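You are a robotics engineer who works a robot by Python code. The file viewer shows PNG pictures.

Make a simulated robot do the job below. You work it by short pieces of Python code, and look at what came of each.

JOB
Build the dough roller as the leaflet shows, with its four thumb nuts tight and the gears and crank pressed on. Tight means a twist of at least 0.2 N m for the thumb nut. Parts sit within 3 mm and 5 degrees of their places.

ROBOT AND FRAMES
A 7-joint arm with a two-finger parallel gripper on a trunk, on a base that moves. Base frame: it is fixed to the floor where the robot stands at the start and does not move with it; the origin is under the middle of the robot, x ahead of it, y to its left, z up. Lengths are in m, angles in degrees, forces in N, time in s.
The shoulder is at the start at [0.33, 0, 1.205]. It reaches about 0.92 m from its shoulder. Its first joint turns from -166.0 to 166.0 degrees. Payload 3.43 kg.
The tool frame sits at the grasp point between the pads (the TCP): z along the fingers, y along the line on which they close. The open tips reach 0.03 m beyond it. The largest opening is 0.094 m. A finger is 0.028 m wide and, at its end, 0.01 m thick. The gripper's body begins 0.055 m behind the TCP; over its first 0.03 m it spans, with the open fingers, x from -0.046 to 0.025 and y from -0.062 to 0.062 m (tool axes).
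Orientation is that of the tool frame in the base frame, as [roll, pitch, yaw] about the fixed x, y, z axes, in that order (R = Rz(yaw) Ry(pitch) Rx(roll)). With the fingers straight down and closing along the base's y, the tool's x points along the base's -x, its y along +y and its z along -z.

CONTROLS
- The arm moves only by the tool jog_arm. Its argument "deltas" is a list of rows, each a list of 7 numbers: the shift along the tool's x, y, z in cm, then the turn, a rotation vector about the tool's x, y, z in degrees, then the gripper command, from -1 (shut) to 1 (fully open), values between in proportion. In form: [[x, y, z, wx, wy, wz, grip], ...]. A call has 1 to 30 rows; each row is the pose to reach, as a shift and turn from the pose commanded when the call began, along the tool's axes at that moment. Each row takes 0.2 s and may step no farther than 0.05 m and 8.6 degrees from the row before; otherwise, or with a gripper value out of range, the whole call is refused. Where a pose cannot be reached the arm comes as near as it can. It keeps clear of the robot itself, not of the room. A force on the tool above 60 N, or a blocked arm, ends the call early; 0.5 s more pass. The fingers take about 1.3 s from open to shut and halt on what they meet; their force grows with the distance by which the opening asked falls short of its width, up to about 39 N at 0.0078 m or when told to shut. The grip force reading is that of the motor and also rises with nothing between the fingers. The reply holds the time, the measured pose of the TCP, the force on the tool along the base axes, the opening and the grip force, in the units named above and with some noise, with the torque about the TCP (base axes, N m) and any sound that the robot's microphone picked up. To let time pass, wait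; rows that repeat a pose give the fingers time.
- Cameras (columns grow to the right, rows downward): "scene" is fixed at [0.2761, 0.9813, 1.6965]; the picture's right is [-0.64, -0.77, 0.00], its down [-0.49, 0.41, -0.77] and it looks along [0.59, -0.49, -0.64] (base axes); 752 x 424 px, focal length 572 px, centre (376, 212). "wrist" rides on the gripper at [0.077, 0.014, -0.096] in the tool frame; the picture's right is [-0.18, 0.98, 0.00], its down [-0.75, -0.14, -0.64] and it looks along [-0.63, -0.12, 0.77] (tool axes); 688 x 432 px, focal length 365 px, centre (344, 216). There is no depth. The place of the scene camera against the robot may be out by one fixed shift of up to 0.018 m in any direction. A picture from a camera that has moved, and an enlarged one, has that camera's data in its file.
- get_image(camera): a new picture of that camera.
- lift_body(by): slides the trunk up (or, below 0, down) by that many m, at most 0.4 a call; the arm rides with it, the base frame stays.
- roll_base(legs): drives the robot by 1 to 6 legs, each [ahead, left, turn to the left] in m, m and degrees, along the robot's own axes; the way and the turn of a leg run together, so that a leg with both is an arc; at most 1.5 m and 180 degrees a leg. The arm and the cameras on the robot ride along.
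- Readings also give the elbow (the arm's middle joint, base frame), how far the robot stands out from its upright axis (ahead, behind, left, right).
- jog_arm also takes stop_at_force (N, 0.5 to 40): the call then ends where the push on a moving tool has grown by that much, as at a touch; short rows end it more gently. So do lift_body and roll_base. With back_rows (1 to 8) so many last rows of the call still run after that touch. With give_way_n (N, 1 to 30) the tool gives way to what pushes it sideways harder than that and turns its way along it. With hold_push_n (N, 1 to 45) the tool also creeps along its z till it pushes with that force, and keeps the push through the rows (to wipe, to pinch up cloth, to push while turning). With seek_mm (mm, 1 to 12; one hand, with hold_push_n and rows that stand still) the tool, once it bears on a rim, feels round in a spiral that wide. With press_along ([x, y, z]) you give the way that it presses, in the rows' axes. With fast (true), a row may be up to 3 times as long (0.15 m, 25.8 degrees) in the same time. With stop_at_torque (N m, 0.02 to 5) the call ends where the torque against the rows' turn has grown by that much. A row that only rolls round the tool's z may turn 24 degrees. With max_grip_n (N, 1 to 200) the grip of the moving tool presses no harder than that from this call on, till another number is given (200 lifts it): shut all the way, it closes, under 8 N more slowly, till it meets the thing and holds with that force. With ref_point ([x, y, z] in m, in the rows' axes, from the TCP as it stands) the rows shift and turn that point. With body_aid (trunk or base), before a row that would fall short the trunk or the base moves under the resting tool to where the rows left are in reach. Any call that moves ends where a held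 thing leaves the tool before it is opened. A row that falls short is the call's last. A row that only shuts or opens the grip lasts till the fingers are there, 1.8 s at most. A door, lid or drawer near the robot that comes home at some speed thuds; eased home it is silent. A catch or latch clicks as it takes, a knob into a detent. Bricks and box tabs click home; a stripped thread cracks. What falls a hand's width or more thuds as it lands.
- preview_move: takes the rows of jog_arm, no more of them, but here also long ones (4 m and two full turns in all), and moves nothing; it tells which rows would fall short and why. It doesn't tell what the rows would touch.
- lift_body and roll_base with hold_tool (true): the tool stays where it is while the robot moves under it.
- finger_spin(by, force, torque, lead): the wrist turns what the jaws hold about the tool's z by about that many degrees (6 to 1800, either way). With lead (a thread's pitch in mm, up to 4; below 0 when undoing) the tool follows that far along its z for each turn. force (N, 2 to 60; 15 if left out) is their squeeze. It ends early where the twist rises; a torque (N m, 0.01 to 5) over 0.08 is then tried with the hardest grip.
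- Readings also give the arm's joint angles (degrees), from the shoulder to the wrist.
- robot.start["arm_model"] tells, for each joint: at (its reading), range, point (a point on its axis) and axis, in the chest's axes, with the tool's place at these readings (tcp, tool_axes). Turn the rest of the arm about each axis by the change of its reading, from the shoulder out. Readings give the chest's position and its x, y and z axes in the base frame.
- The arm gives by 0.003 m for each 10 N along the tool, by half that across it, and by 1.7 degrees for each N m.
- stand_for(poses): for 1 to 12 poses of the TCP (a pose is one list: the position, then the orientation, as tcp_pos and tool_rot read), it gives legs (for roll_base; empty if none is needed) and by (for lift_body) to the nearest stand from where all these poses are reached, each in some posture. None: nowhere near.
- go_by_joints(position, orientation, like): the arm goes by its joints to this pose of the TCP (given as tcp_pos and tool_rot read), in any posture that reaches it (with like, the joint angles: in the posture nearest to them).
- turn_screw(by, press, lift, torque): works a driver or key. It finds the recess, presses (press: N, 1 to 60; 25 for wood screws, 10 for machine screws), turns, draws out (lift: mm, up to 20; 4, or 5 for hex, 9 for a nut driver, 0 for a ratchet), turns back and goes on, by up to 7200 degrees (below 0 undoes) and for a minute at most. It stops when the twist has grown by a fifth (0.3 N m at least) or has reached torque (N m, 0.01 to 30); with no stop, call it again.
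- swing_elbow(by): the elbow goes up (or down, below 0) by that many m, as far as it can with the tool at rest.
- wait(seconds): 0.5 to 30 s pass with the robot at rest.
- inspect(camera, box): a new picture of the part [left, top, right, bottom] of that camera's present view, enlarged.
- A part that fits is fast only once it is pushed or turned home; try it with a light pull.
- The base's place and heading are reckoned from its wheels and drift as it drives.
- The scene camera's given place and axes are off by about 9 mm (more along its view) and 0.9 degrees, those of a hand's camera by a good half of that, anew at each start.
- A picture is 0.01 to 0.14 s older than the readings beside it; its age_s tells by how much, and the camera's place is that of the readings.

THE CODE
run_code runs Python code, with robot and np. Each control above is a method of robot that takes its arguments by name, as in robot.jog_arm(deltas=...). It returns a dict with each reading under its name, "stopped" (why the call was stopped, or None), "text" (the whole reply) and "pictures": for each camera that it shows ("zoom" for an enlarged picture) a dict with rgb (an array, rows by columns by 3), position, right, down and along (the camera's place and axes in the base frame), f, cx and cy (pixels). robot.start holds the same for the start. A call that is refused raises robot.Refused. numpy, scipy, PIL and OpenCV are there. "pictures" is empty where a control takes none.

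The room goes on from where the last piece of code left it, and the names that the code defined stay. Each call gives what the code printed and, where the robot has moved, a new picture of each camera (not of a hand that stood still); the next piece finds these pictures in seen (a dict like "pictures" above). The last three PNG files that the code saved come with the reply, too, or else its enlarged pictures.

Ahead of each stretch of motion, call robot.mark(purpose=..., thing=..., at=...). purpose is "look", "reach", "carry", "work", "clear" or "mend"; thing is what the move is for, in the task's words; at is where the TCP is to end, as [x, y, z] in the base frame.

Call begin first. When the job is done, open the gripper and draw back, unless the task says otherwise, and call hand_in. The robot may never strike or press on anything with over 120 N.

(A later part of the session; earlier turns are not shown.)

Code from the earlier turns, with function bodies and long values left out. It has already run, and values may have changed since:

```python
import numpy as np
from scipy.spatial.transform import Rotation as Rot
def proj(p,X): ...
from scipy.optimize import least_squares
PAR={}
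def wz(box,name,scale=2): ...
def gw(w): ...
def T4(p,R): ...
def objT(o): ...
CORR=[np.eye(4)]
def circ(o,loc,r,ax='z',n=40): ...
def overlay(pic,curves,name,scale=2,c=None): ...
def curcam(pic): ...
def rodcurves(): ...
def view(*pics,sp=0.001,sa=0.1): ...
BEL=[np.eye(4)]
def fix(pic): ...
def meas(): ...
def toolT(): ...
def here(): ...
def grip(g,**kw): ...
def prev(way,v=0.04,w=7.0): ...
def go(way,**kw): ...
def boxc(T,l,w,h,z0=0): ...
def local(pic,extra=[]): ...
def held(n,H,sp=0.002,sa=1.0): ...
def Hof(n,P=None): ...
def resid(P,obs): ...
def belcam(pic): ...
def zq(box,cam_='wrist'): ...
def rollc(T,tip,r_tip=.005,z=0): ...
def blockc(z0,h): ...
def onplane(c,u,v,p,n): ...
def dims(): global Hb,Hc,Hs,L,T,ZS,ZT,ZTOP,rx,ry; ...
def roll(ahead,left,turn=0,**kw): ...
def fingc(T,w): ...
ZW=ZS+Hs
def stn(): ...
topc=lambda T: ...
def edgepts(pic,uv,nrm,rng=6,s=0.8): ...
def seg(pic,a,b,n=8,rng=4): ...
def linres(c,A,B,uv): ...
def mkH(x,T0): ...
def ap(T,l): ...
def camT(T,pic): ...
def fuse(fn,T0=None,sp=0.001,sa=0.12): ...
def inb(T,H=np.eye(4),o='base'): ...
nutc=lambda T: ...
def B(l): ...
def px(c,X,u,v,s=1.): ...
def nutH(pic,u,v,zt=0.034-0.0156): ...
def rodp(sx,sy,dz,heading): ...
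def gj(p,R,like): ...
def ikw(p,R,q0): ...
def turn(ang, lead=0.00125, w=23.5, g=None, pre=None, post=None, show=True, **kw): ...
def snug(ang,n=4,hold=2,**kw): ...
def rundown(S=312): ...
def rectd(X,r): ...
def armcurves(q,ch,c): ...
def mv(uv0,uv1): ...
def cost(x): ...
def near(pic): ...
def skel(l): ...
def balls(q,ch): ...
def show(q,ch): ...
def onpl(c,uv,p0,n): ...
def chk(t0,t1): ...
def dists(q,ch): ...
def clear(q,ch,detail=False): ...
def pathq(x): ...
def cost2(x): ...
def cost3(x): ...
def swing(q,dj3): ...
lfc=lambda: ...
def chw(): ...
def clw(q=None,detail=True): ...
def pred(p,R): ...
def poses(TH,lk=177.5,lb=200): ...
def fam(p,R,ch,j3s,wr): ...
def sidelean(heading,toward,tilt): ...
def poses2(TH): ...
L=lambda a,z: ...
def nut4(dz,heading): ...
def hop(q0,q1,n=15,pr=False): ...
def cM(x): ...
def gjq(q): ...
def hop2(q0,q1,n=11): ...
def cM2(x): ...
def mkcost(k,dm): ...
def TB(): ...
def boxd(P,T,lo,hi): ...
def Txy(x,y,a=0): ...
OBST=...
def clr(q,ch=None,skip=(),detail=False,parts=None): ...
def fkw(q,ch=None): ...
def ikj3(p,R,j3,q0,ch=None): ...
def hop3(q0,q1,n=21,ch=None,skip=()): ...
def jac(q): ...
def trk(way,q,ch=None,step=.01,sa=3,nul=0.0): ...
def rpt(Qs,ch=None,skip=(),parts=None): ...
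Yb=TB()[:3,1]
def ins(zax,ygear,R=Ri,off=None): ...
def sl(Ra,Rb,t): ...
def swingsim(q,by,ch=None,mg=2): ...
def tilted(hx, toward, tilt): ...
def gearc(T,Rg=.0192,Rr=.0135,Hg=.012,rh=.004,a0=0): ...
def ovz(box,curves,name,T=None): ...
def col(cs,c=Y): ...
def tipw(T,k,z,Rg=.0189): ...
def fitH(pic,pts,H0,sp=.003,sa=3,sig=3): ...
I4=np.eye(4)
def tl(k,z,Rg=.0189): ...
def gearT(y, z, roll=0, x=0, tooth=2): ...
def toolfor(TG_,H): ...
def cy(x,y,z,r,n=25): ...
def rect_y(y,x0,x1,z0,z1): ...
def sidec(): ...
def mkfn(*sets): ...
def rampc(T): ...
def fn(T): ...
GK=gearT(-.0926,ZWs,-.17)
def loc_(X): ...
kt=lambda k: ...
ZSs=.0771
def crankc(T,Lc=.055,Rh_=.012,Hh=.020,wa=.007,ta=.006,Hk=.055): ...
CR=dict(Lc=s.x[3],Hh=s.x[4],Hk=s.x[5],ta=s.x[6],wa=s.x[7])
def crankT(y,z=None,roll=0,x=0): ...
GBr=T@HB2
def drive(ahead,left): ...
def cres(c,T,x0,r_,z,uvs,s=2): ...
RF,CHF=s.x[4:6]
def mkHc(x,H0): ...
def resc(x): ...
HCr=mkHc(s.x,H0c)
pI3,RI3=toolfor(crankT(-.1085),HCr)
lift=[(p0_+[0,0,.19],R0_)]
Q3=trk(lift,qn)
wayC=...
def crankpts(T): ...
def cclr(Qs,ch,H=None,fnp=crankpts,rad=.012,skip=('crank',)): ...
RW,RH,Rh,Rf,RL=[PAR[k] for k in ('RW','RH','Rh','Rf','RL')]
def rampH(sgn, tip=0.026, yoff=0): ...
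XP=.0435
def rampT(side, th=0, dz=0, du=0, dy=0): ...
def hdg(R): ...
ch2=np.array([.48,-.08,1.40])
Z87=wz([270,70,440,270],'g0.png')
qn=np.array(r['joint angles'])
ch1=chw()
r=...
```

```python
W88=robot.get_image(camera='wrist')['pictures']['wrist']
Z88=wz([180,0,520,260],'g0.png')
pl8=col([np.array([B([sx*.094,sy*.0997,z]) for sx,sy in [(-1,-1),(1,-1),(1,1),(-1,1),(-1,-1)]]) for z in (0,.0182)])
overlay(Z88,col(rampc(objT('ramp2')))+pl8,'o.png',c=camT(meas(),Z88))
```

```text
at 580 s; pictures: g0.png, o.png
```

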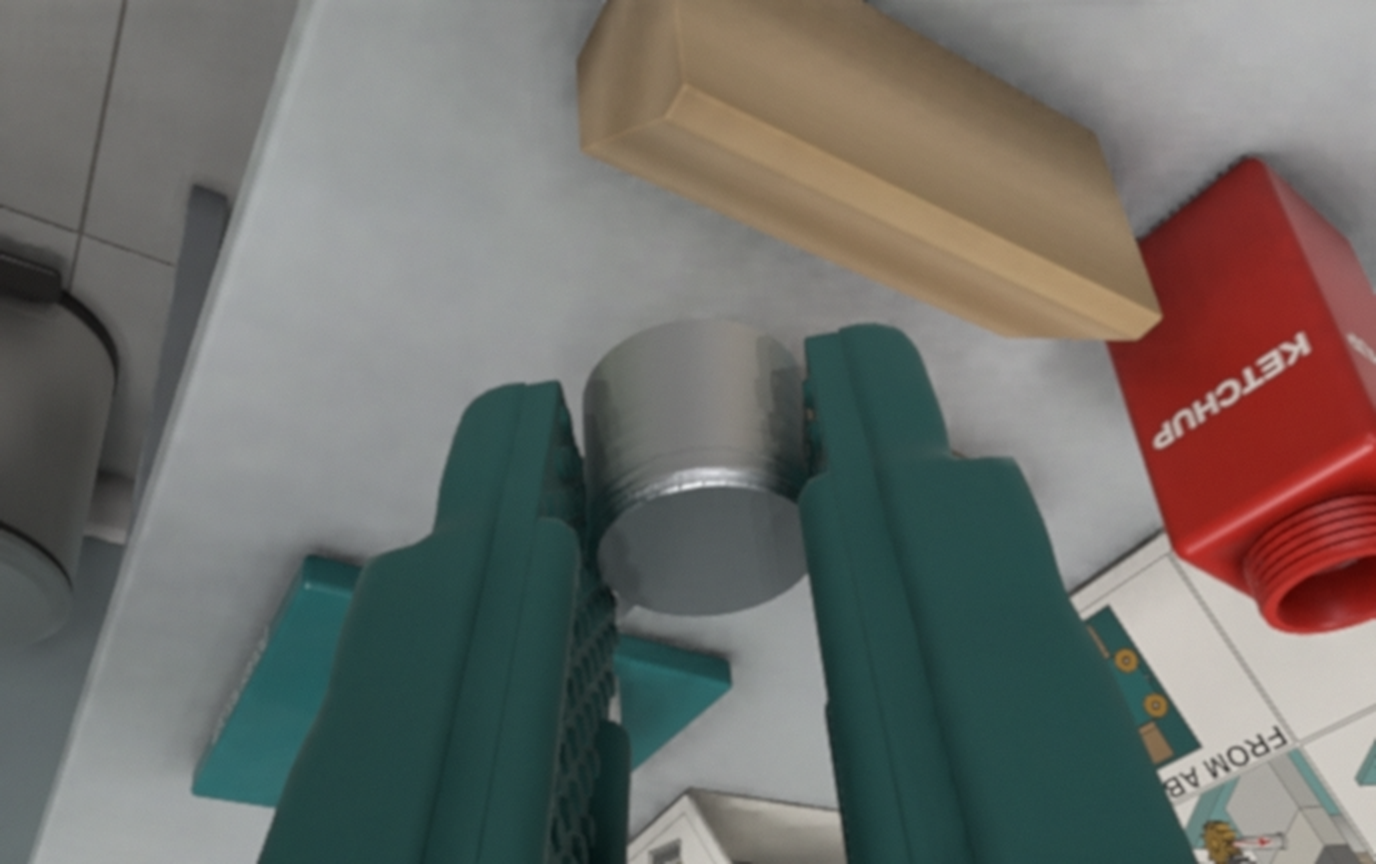

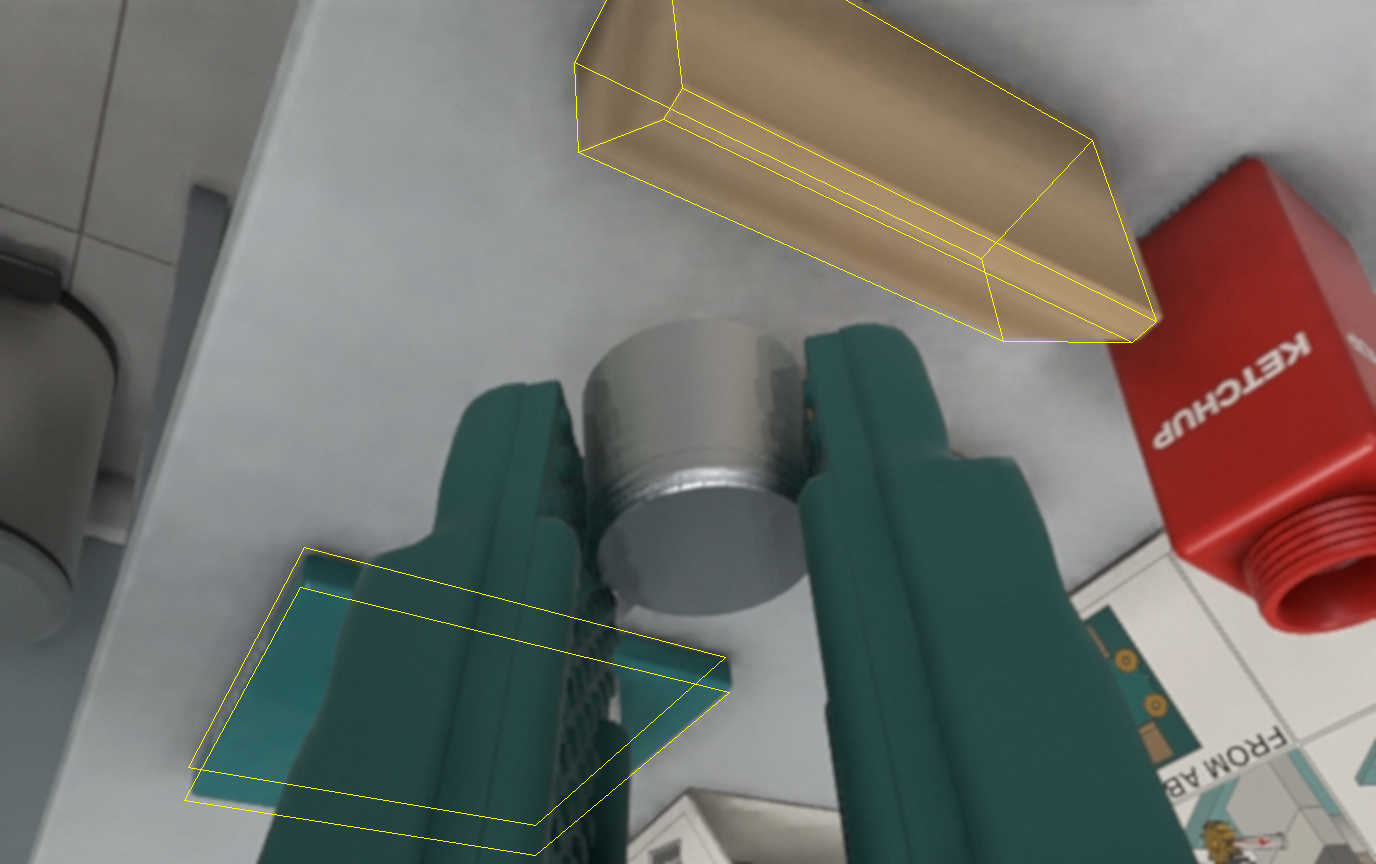

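```python
R2_=objT('ramp2')
def fn(T):
    c=camT(T,Z88)
    return [px(c,ap(R2_,l),u,v,3) for l,u,v in [((0,RL/2,RH),687,84),((-RW,RL/2,Rh),582,151),((-RW,RL/2,0),577,63),((0,-RL/2,RH),1162,318),((0,-RL/2,0),1096,134),((-RW,-RL/2,Rh),1004,337)]]+[px(c,B(l),u,v,4) for l,u,v in [((-.094,.0997,0),306,552),((.094,.0997,.0182),733,689),((.094,.0997,0),729,659),((-.094,-.0997,.0182),191,796)]]
T=fuse(fn,sp=.005,sa=.4)
CORR[0]=T@np.linalg.inv(meas())@CORR[0]; BEL[0]=T; print(CORR[0],chw())
qn=np.array(r['joint angles']); p0_,R0_=here()
hv=toolfor(crankT(-.142,ZSs+.008),HCr)
wayC=[(B([-.03,.19,.26]),sl(R0_,RI3,.22)),(B([0,-.02,.305]),sl(R0_,RI3,.62)),(B([0,-.205,.27]),sl(R0_,RI3,.95)),(hv[0]-Yb*.02+[0,0,.045],RI3),hv]
Q4=trk(wayC,qn); print('ins',rpt(Q4)); print(cclr(Q4[::4],chw(),HCr))
prev(wayC)
```

```text
fuse [-0.6 -0.6  0.6] [ 0.04 -0.07 -0.16] [-0.1  0.1 -0.1 -0.1  0.  -0.4 -0.2 -0.  -0.1  0.5  0.5  0.2  0.2 -0.7 -0.   0.2  0.  -0.4 -0.3  0.5]
[[ 0.9999  0.0123 -0.0007  0.0009]
 [-0.0123  0.9999 -0.0009  0.0016]
 [ 0.0007  0.001   1.     -0.0005]
 [ 0.      0.      0.      1.    ]] [ 0.4707 -0.0711  1.399 ]
ins end [63, 46, -74, 64, 117, -83, 44] el [ 0.63 -0.3   1.15] margin 11(J7@4/86) arm ('cradle', (0.052, 'j7'))@84 hand ('cradle', (0.03, 'rail'))@84 lf 0.16
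[(0.115, 'ramp2'), (0.114, 'ramp2'), (0.118, 'ramp2'), (0.127, 'ramp2'), (0.108, 'asm'), (0.079, 'asm'), (0.054, 'asm'), (0.037, 'asm'), (0.037, 'asm'), (0.041, 'asm'), (0.046, 'asm'), (0.051, 'asm'), (0.054, 'asm'), (0.047, 'asm'), (0.04, 'asm'), (0.045, 'asm'), (0.064, 'asm'), (0.068, 'asm'), (0.062, 'asm'), (0.058, 'asm'), (0.045, 'cradle'), (0.018, 'table')]
[ 62.  46. -76.  63. 119. -82.  43.] {'sh': array([ 0.47, -0.07,  1.4 ]), 'el': array([ 0.63, -0.29,  1.15]), 'f0': array([ 0.73, -0.32,  1.11]), 'f6': array([ 0.95, -0.32,  1.08]), 'wr': array([ 0.94, -0.34,  1.01]), 'tcp': array([ 0.97, -0.15,  0.95])}
every row is in reach
at 580 s; pictures: scene, wrist
```

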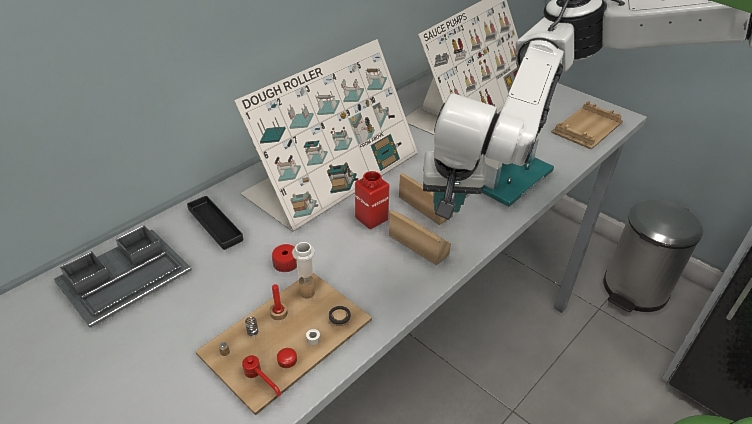

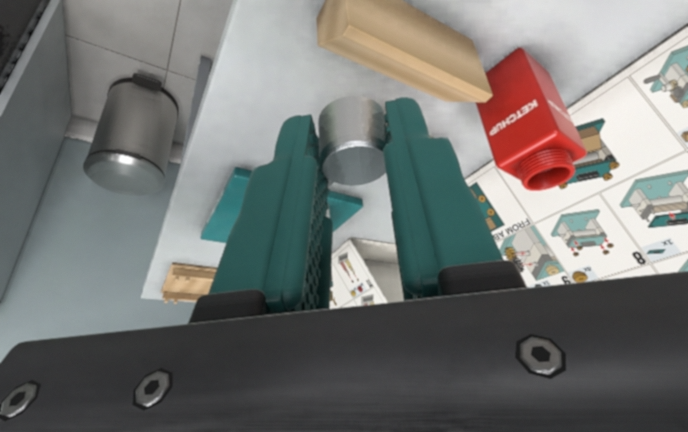

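```python
robot.mark(purpose='carry',thing='crank',at=pI3.tolist())
r=go(wayC,v=.04,w=7,hold=2)
W89=robot.get_image(camera='wrist')['pictures']['wrist']
Z89=wz([200,0,520,200],'g.png')
def asmc():
    return sidec()[:5]+col([cy(0,-.1250,ZSs,.005)],(255,0,0))+col(gearc(GK,Rg=.0189)[1:],(255,0,255))+col(gearc(GBr,Rg=.0189,rh=.005)[1:],(0,255,255))
overlay(Z89,asmc()+col(crankc(meas()@HCr,**CR)[:2],(0,255,0)),'o.png',c=camT(meas(),Z89))
```

```text
t 585.2 p [0.9644, -0.1526, 0.9523] rot [115.9, -46.5, 154.0] F [0.6, -0.1, -0.2] T [-0.04, 0.02, 0.01] w 0.0224 gf 39.1 q [62.2, 45.0, -73.0, 63.8, 116.1, -83.9, 43.7] elb [0.6267, -0.2876, 1.147]
['mean force: [0.0, 0.03, -0.41]', "joints allow a turn about the tool's z of: [150.0, -220.0]"]
  cam-tool [ 0.9648 -0.1525  0.9528] [115.87 -46.39 153.94] err mm [-0.9 -3.9 -0.4] deg [-0.23 -0.21 -0.08]
at 585 s; pictures: scene, wrist, g.png, o.png
```

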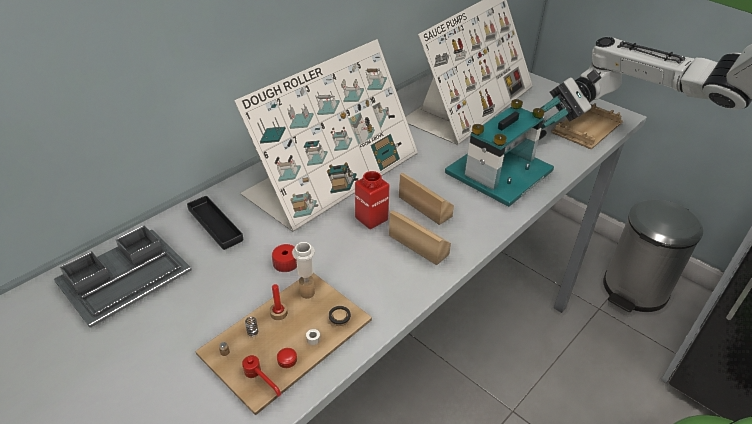

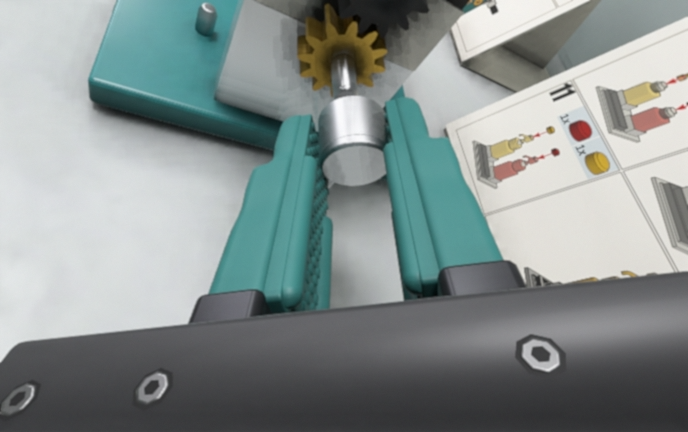

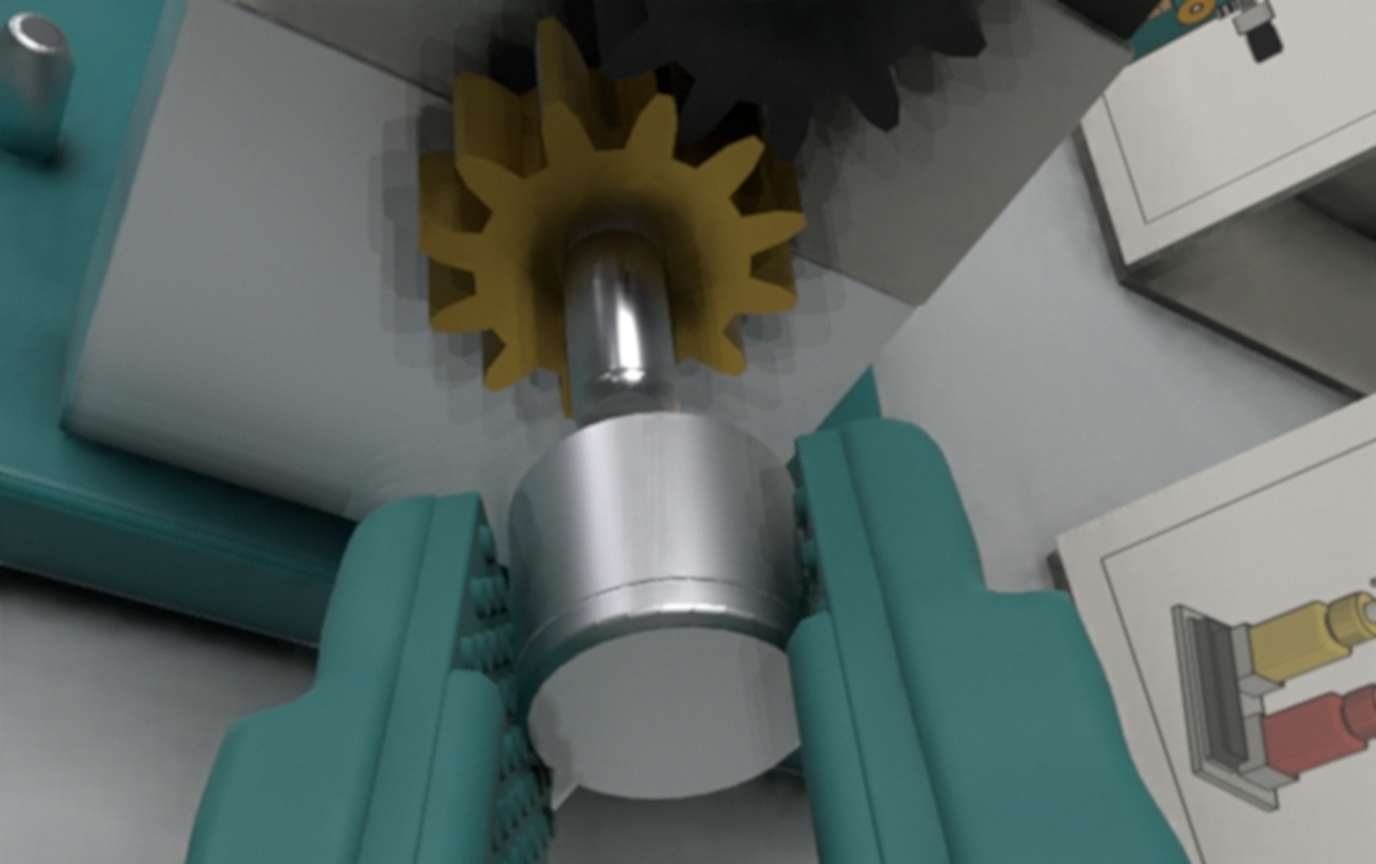

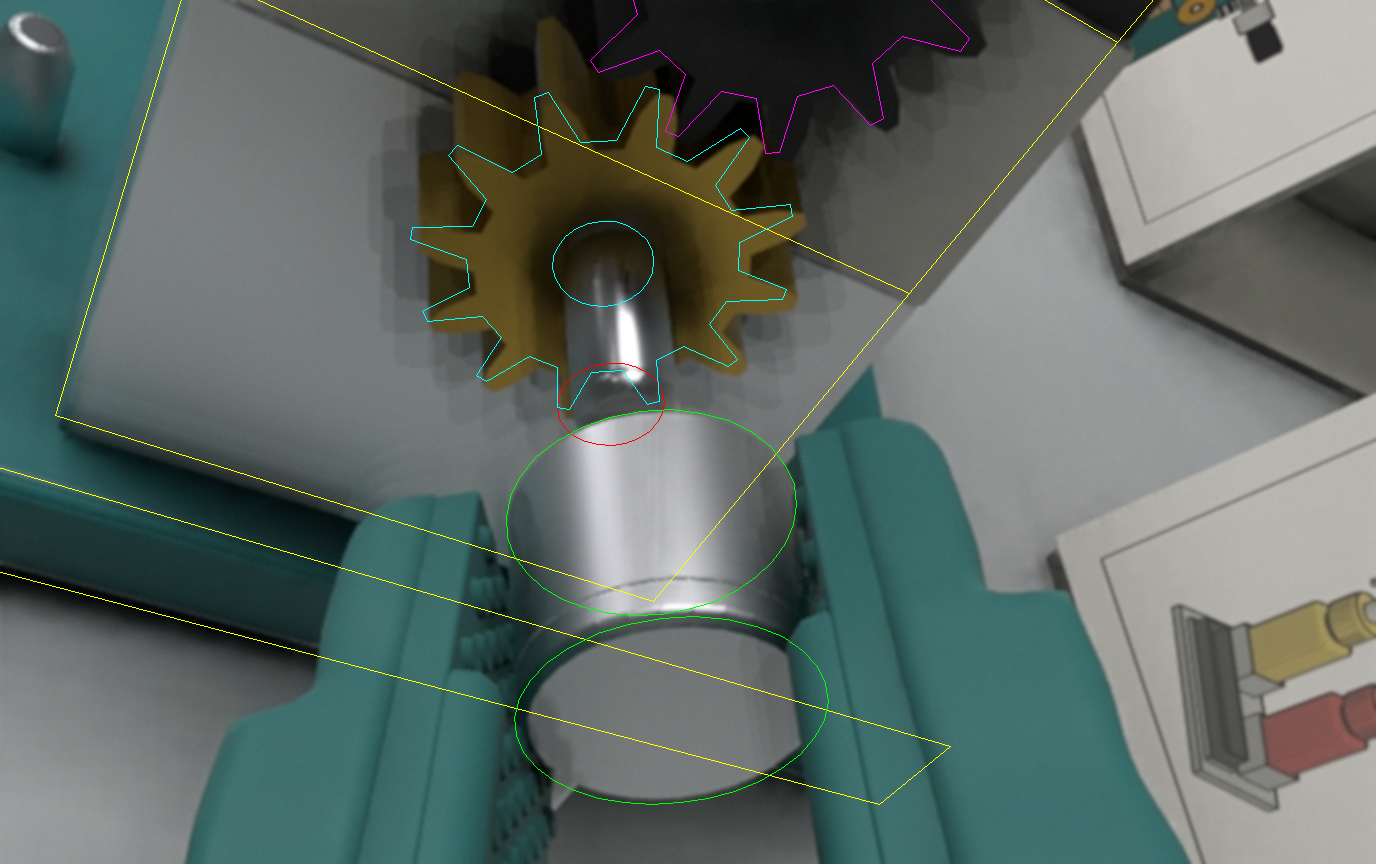

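```python
def assoc(c,cands,uvs):
    U=np.array([proj(c,X) for X in cands])*2; uvs=np.array(uvs,float)
    off=np.zeros(2)
    for it in range(3):
        idx=[np.linalg.norm(U+off-uv,axis=1).argmin() for uv in uvs]; off=np.median(uvs-U[idx],axis=0)
    return [(cands[i],u,v) for i,(u,v) in zip(idx,uvs)]
c=camT(meas(),Z89)
A89=assoc(c,[ap(GBr,tl(k,.012)) for k in range(12)],[(554,104),(665,96),(758,141),(803,219),(795,302),(740,372),(492,387),(434,325),(420,243),(464,162)])
K89=assoc(c,[ap(GK,tl(k,.012)) for k in range(12)],[(893,127),(982,51)])
def fn(T):
    c=camT(T,Z89)
    o=[px(c,X,u,v,3) for X,u,v in A89]+[px(c,X,u,v,4) for X,u,v in K89]
    o+=[px(c,B([-.0415,-.089,.0182]),68,428,5),px(c,B([.042,-.089,.077]),921,305,5),px(c,B([.0418,-.089,ZW-.0003]),1135,55,5),px(c,B([-.0521,-.04,.0327]),36,33,5)]
    c=camT(T,W89); o+=[px(c,B([-.094,-.0997,.0182]),177,161,3),px(c,B([-.094,-.0997,0]),183,199,3)]
    return o
T=fuse(fn,sp=.003,sa=.3)
cI=camT(I4,Z89)
def resc(x):
    H=mkHc(x,HCr)
    return np.concatenate([cres(cI,H,0,RF,.020,[(680,629),(660,798),(527,712),(570,657),(770,644),(740,783),(565,773)]),cres(cI,H,0,.012,.0007,[(660,412),(509,520),(550,447),(760,440)],3),np.degrees(x[3:6])/.5,x[:3]/.0005])
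s=least_squares(resc,np.zeros(6)+1e-5,x_scale=[1e-3]*3+[1e-2]*3); print(s.x[:3]*1000,np.degrees(s.x[3:]),np.round(s.fun,1))
HCr2=mkHc(s.x,HCr)
G=inb(T,HCr2); print(G)
overlay(Z89,asmc()+col(crankc(T@HCr2,**CR)[:2],(0,255,0)),'o.png',c=camT(T,Z89))
```

```text
fuse [-1.   1.  -0.4] [-0.01  0.06  0.04] [-0.  -0.1 -0.1  0.1 -0.1  0.1  0.1 -0.   0.1  0.1  0.6 -0.2 -0.  -0.   0.3  0.   0.4 -0.1 -0.  -0.4 -0.4  0.4 -0.4  0.3 -0.4 -0.5 -0.1  0.1 -0.5 -0.1  0.5
 -0.5 -0.1 -1.  -0.4  2. ]
[ 0.2904  0.1397 -0.431 ] [-0.4451  0.0005  0.1825] [-1.2  0.8  0.8  0.4  0.2  1.  -0.9  1.  -0.6  1.1  0.4 -0.9  0.   0.4  0.6  0.3 -0.9]
in base [  -2.6 -144.9   84.3] [134.85  89.92  44.48]
[[ 0.001   1.     -0.0065 -0.0026]
 [ 0.001  -0.0065 -1.     -0.1449]
 [-1.      0.001  -0.001   0.0843]
 [ 0.      0.      0.      1.    ]]
at 585 s; pictures: o.png
```

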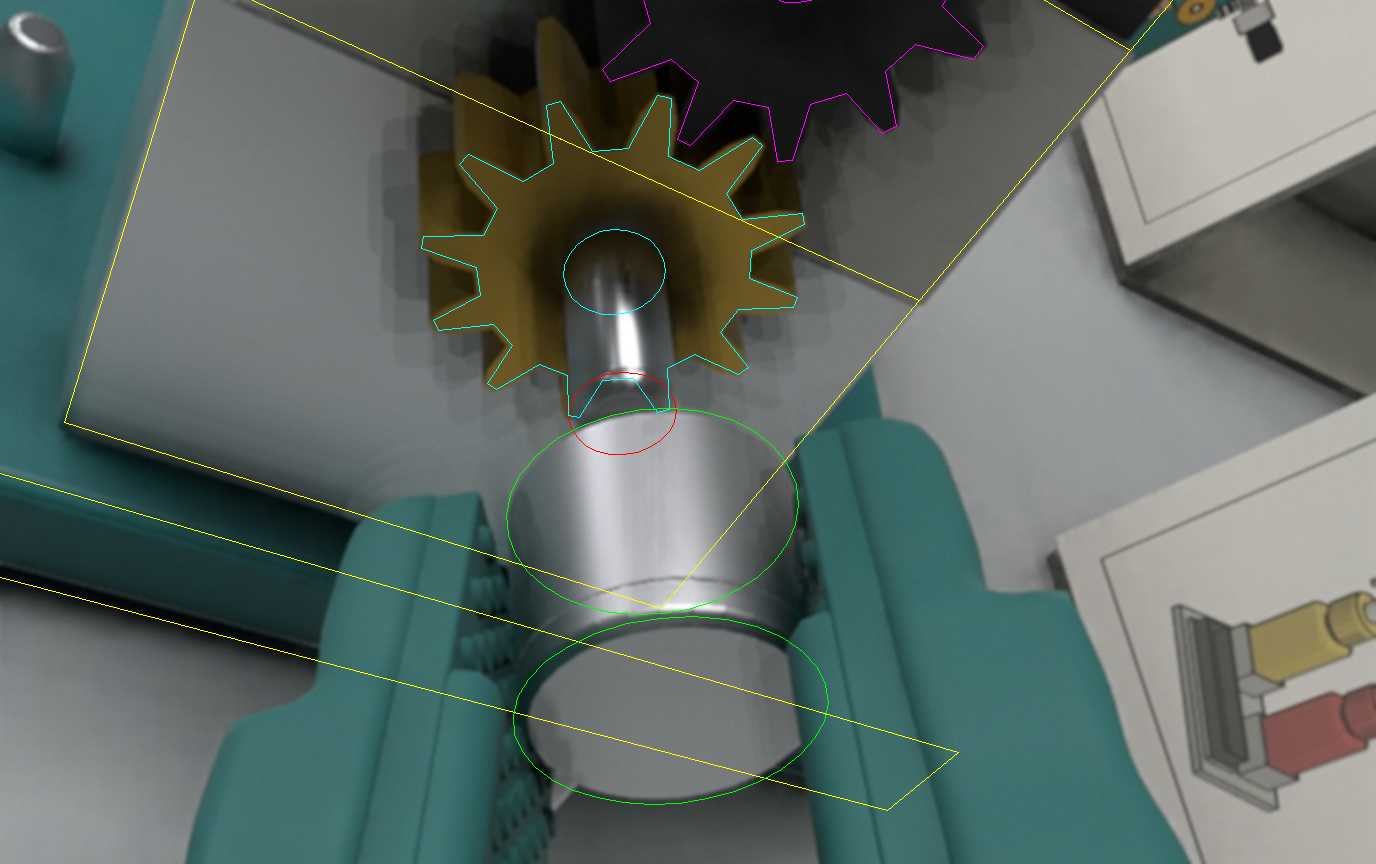

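```python
HC3=mkHc(s.x/2,HCr)
BEL[0]=T
r=go([toolfor(crankT(-.130,ZSs,x=.0004),HC3)],v=.007,w=2,hold=2)
W90=robot.get_image(camera='wrist')['pictures']['wrist']
Z90=wz([200,0,520,200],'g.png')
overlay(Z90,asmc(),'o.png',c=belcam(Z90))
```

```text
t 586.8 p [0.9658, -0.1349, 0.9447] rot [115.7, -47.0, 154.2] F [-1.1, -0.5, 0.1] T [-0.01, 0.01, -0.04] w 0.0224 gf 38.8 q [61.3, 44.6, -74.5, 64.1, 116.7, -81.9, 43.8] elb [0.6312, -0.2832, 1.1424]
['mean force: [0.03, -0.25, -0.78]', "joints allow a turn about the tool's z of: [150.0, -220.0]"]
  cam-tool [ 0.9664 -0.1374  0.9455] [116.03 -46.84 153.87] err mm [ 1.8 -0.9  0.5] deg [ 0.01  0.26 -0.22]
at 587 s; pictures: scene, wrist, g.png, o.png
```

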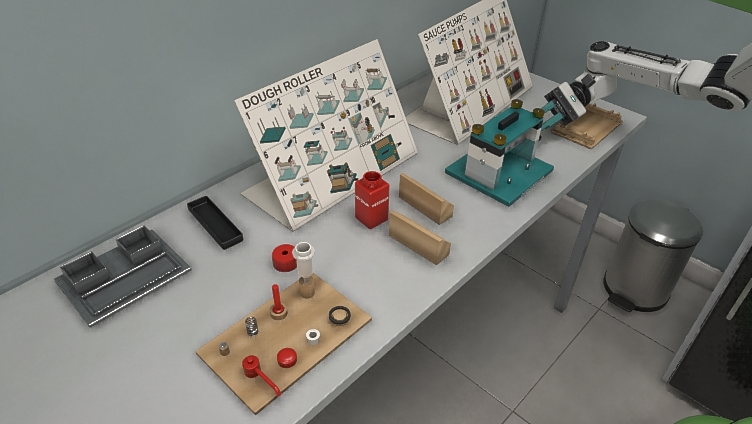

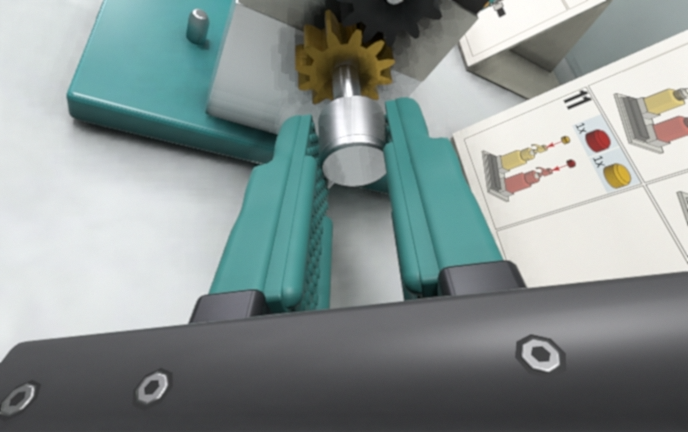

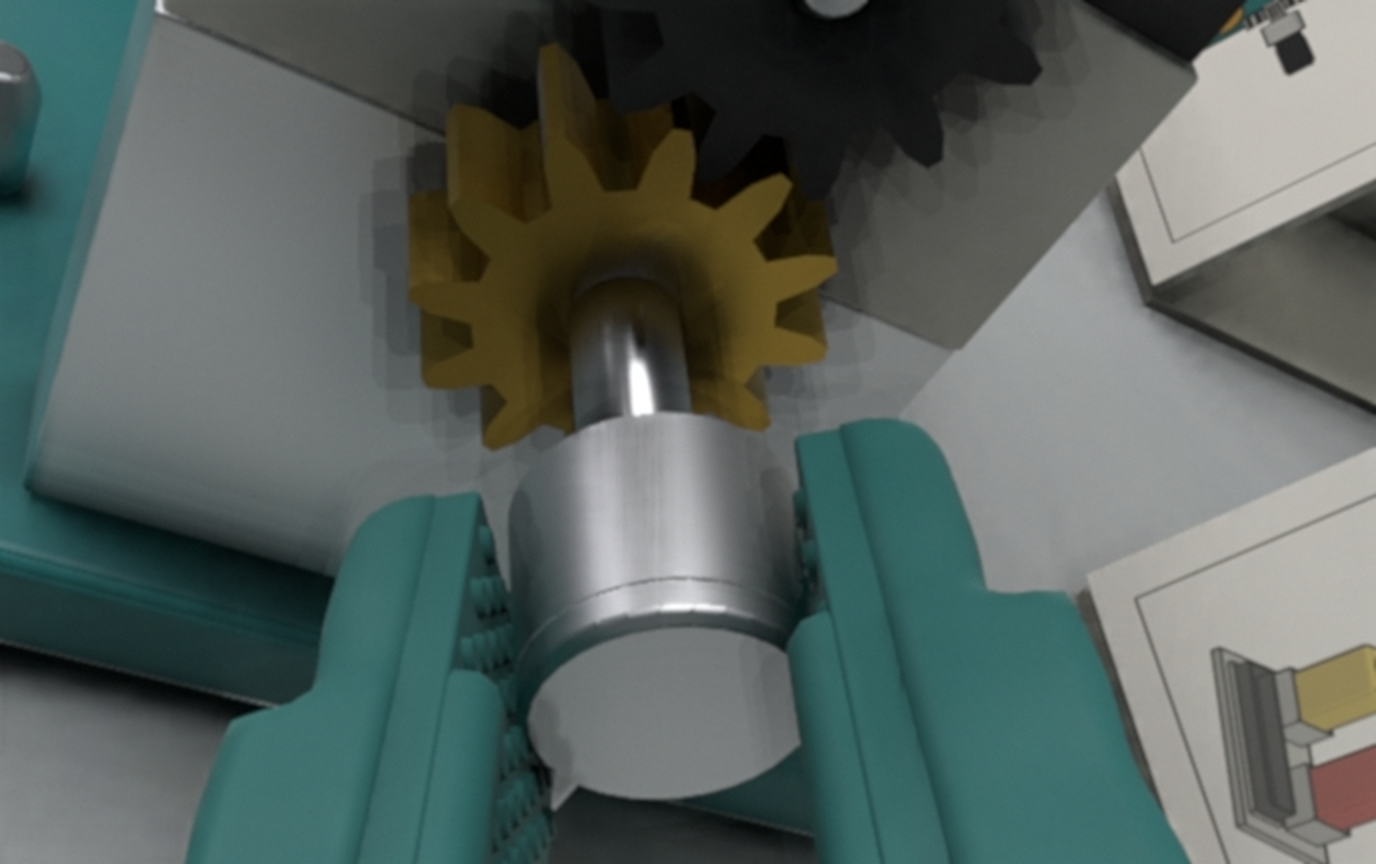

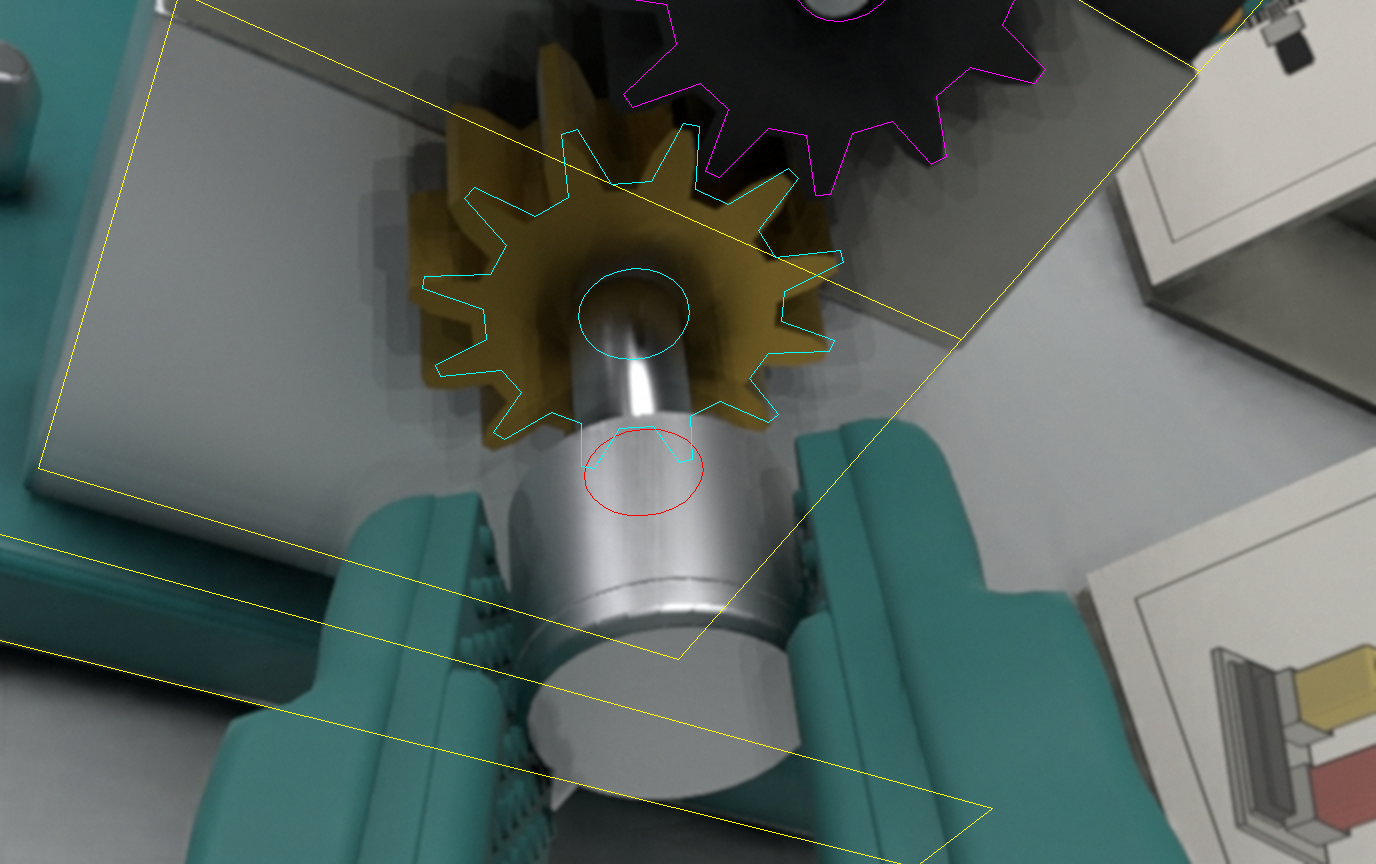

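```python
c=belcam(Z90)
A90=assoc(c,[ap(GBr,tl(k,.012)) for k in range(12)],[(557,140),(682,130),(785,177),(835,265),(826,353),(765,428),(489,446),(425,381),(411,295),(458,204)])
K90=assoc(c,[ap(GK,tl(k,.012)) for k in range(12)],[(935,163),(1037,77)])
def fn(T):
    c=camT(T,Z90)
    o=[px(c,X,u,v,3) for X,u,v in A90]+[px(c,X,u,v,4) for X,u,v in K90]
    o+=[px(c,B([-.0415,-.089,.0182]),29,489,5),px(c,B([.042,-.089,.077]),961,349,5),px(c,B([.0418,-.089,ZW-.0003]),1197,76,5),px(c,B([-.0412,-.089,.077]),162,14,5)]
    c=camT(T,W90); o+=[px(c,B([-.094,-.0997,.0182]),134,191,3),px(c,B([-.094,-.0997,0]),141,233,4)]
    return o
T=fuse(fn,sp=.003,sa=.3)
G=inb(T,HC3); print(G)
```

```text
fuse [-0.7  1.7 -0.5] [ 0.02  0.14 -0.01] [-0.   0.  -0.2  0.2 -0.   0.4  0.1 -0.3 -0.   0.1  0.4 -0.2  0.3  0.1  0.5  0.1  0.2 -0.3 -0.2 -0.2 -0.3  0.3 -0.4  0.3 -0.1 -0.6 -0.2  0.1 -0.1  0.   0.3
 -0.4 -0.5 -0.9 -0.1  1.4]
in base [   1.5 -128.1   76.8] [-118.58   89.54  151.24]
[[-0.0071  1.     -0.0032  0.0015]
 [ 0.0039 -0.0032 -1.     -0.1281]
 [-1.     -0.0071 -0.0039  0.0768]
 [ 0.      0.      0.      1.    ]]
at 587 s; pictures: none, as the robot has not moved
```

```python
BEL[0]=T
robot.mark(purpose='work',thing='crank',at=pI3.tolist())
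r=go([toolfor(crankT(-.1275,ZSs,x=.0003),HC3),toolfor(crankT(-.1265,ZSs,x=.0003),HC3),toolfor(crankT(-.105,ZSs,x=.0003),HC3)],v=.0025,w=2,blend=.0005,hold=1,stop_at_force=10)
print(r['stopped']); G=inb(meas(),HC3)
print('F in base',np.array(r['contact_force'])@TB()[:3,:3])
Z91=wz([200,0,520,200],'g.png')
```

```text
t 589.6 p [0.9606, -0.1147, 0.9461] rot [115.6, -46.4, 154.4] F [0.7, -4.2, -1.3] T [0.05, -0.01, -0.04] w 0.0224 gf 39.1 q [63.1, 42.6, -76.0, 69.2, 114.8, -79.6, 46.0] elb [0.62, -0.2783, 1.1309]
["joints allow a turn about the tool's z of: [150.0, -220.0]", 'heard: snap']
  cam-tool [ 0.961  -0.1154  0.9453] [115.83 -46.44 154.25] err mm [-0.1 -3.6  0.3] deg [-0.04 -0.16  0.01]
None
in base [  -0.5 -108.2   77.8] [89.66 89.79 -0.34]
F in base [ 0.1799 -4.2541 -1.3   ]
at 590 s; pictures: scene, wrist, g.png
```

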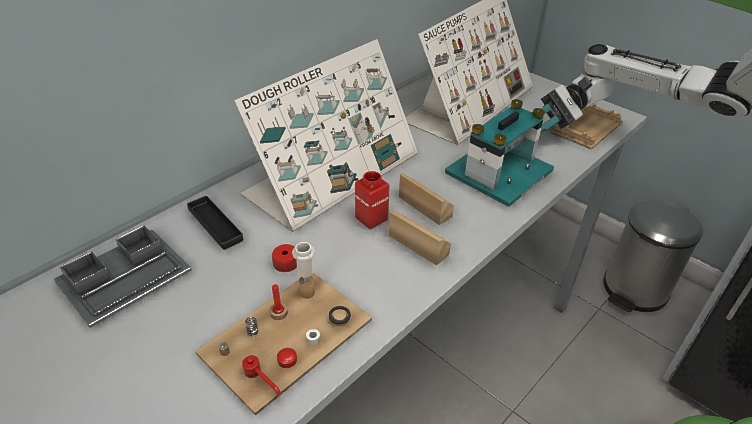

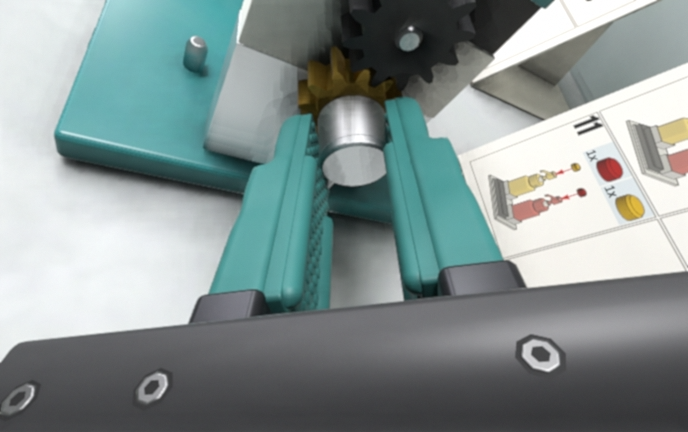

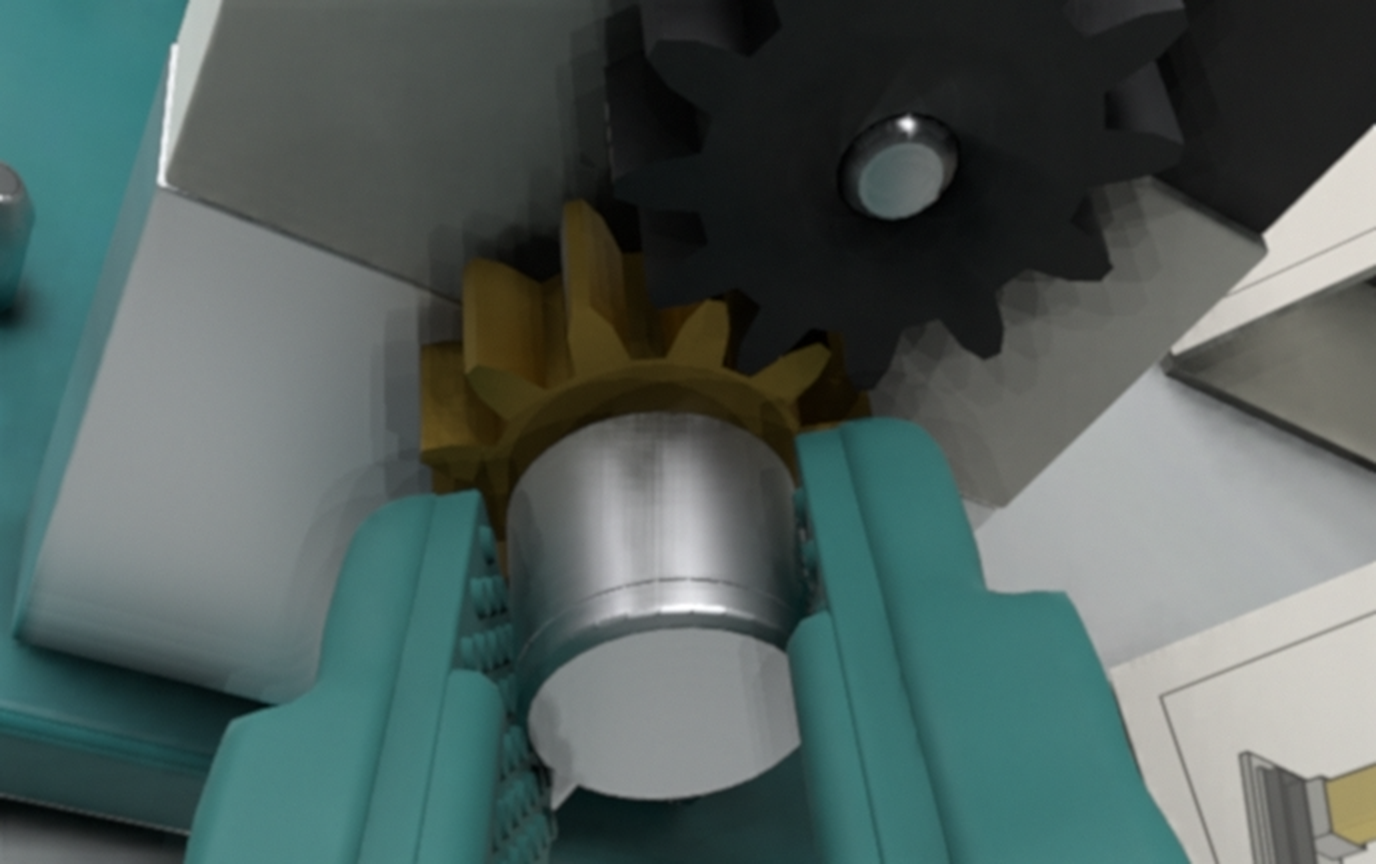

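```python
p_,R_=here()
r=go([(p_-Yb*.008,R_)],v=.004,w=2,hold=2)
print(r['stopped']); G=inb(meas(),HC3)
print('F in base',np.array(r['contact_force'])@TB()[:3,:3])
```

```text
t 590.9 p [0.963, -0.1155, 0.9443] rot [115.6, -46.5, 154.8] F [-3.0, 1.9, -1.3] T [0.0, 0.04, 0.02] w 0.0224 gf 38.4 q [62.5, 42.9, -75.5, 68.1, 115.1, -80.2, 45.5] elb [0.6217, -0.2817, 1.135]
['mean force: [-3.43, 2.29, -1.08]', "joints allow a turn about the tool's z of: [150.0, -220.0]"]
  cam-tool [ 0.9616 -0.1179  0.9456] [115.9  -46.34 154.4 ] err mm [-0.6  1.7  0.6] deg [-0.12 -0.22  0.22]
None
in base [   0.6 -110.1   77. ] [83.59 89.81 -6.1 ]
F in base [-2.7445  2.2534 -1.3   ]
at 591 s; pictures: scene, wrist
```

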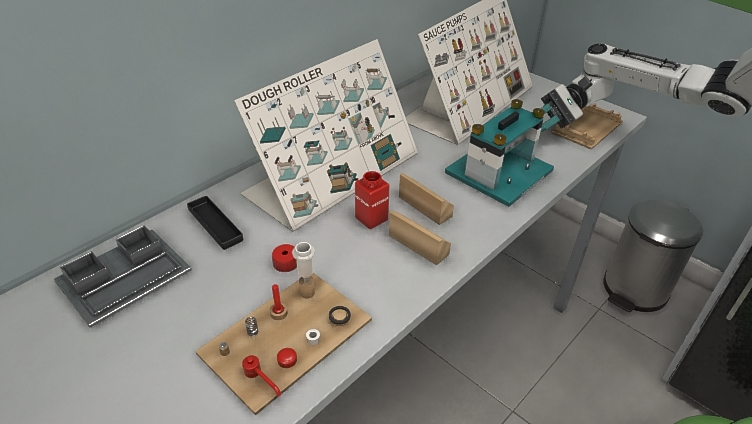

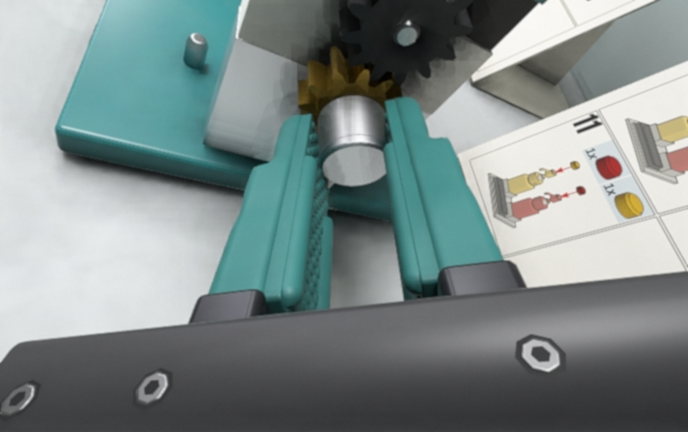

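```python
del OBST['crank']
OBST['gears']=(TB(),[-.02,-.131,.01],[.02,-.09,.131]); OBST['knob']=(TB(),[-.01,-.167,.01],[.01,-.11,.033])
robot.mark(purpose='clear',thing='crank',at=(here()[0]-Yb*.035).tolist())
r=grip(gw(.060))
W92=robot.get_image(camera='wrist')['pictures']['wrist']; Z92=wz([200,20,520,300],'g0.png')
BEL[0]=meas(); p0_,R0_=here()
H1r=rampH(1); pp_,Rp_=toolfor(objT('ramp1'),H1r); print(pp_,hdg(Rp_))
hovR=(pp_+[0,0,.06],Rp_)
way=[(p0_-R0_[:,2]*.04,R0_),(B([0,-.185,.22]),sl(R0_,Rp_,.1)),(B([0.0,-.02,.255]),sl(R0_,Rp_,.45)),(B([0.02,.19,.235]),sl(R0_,Rp_,.9)),(pp_+[0,0,.10],Rp_),hovR]
Q=trk(way,np.array(r['joint angles'])); print(rpt(Q[4:]),[clr(q,parts=('fing',)) for q in Q[::3]])
print(clr(trk([(pp_,Rp_)],Q[-1])[-1],skip=('ramp1',),detail=True))
prev(way)
```

```text
t 592.9 p [0.9631, -0.1153, 0.9439] rot [115.5, -46.4, 154.6] F [0.2, -0.1, -0.8] T [0.0, -0.01, 0.01] w 0.0595 gf 0.0 q [62.4, 42.8, -75.4, 68.1, 115.0, -80.2, 45.4] elb [0.6246, -0.2795, 1.1297]
['mean force: [-0.36, 0.1, 0.52]', "joints allow a turn about the tool's z of: [150.0, -220.0]"]
  cam-tool [ 0.9618 -0.1178  0.9452] [115.82 -46.27 154.44] err mm [-0.5  1.9  0.2] deg [-0.1  -0.31  0.2 ]
[0.9655 0.2524 0.9176] 182
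end [2, 70, -100, 80, 72, -77, 79] el [ 0.82 -0.05  1.27] margin 31(J6@1/69) arm ('cradle', (0.044, 'j7'))@0 hand ('cradle', (0.025, 'rail'))@0 lf 0.16 [-0.015, 0.004, 0.023, 0.025, 0.028, 0.042, 0.064, 0.055, 0.042, 0.04, 0.045, 0.052, 0.055, 0.053, 0.051, 0.049, 0.047, 0.048, 0.059, 0.076, 0.074, 0.079, 0.06, 0.043, 0.019]
{'table': (0.026, 'fing'), 'ketchup': (0.03, 'rail'), 'ramp2': (0.046, 'fing'), 'asm': (0.066, 'rail')}
[   1.   71. -101.   80.   72.  -77.   79.] {'sh': array([ 0.47, -0.07,  1.4 ]), 'el': array([ 0.82, -0.04,  1.27]), 'f0': array([0.87, 0.06, 1.23]), 'f6': array([0.9 , 0.27, 1.18]), 'wr': array([0.96, 0.26, 1.18]), 'tcp': array([0.96, 0.26, 0.98])}
every row is in reach
at 593 s; pictures: scene, wrist, g0.png
```

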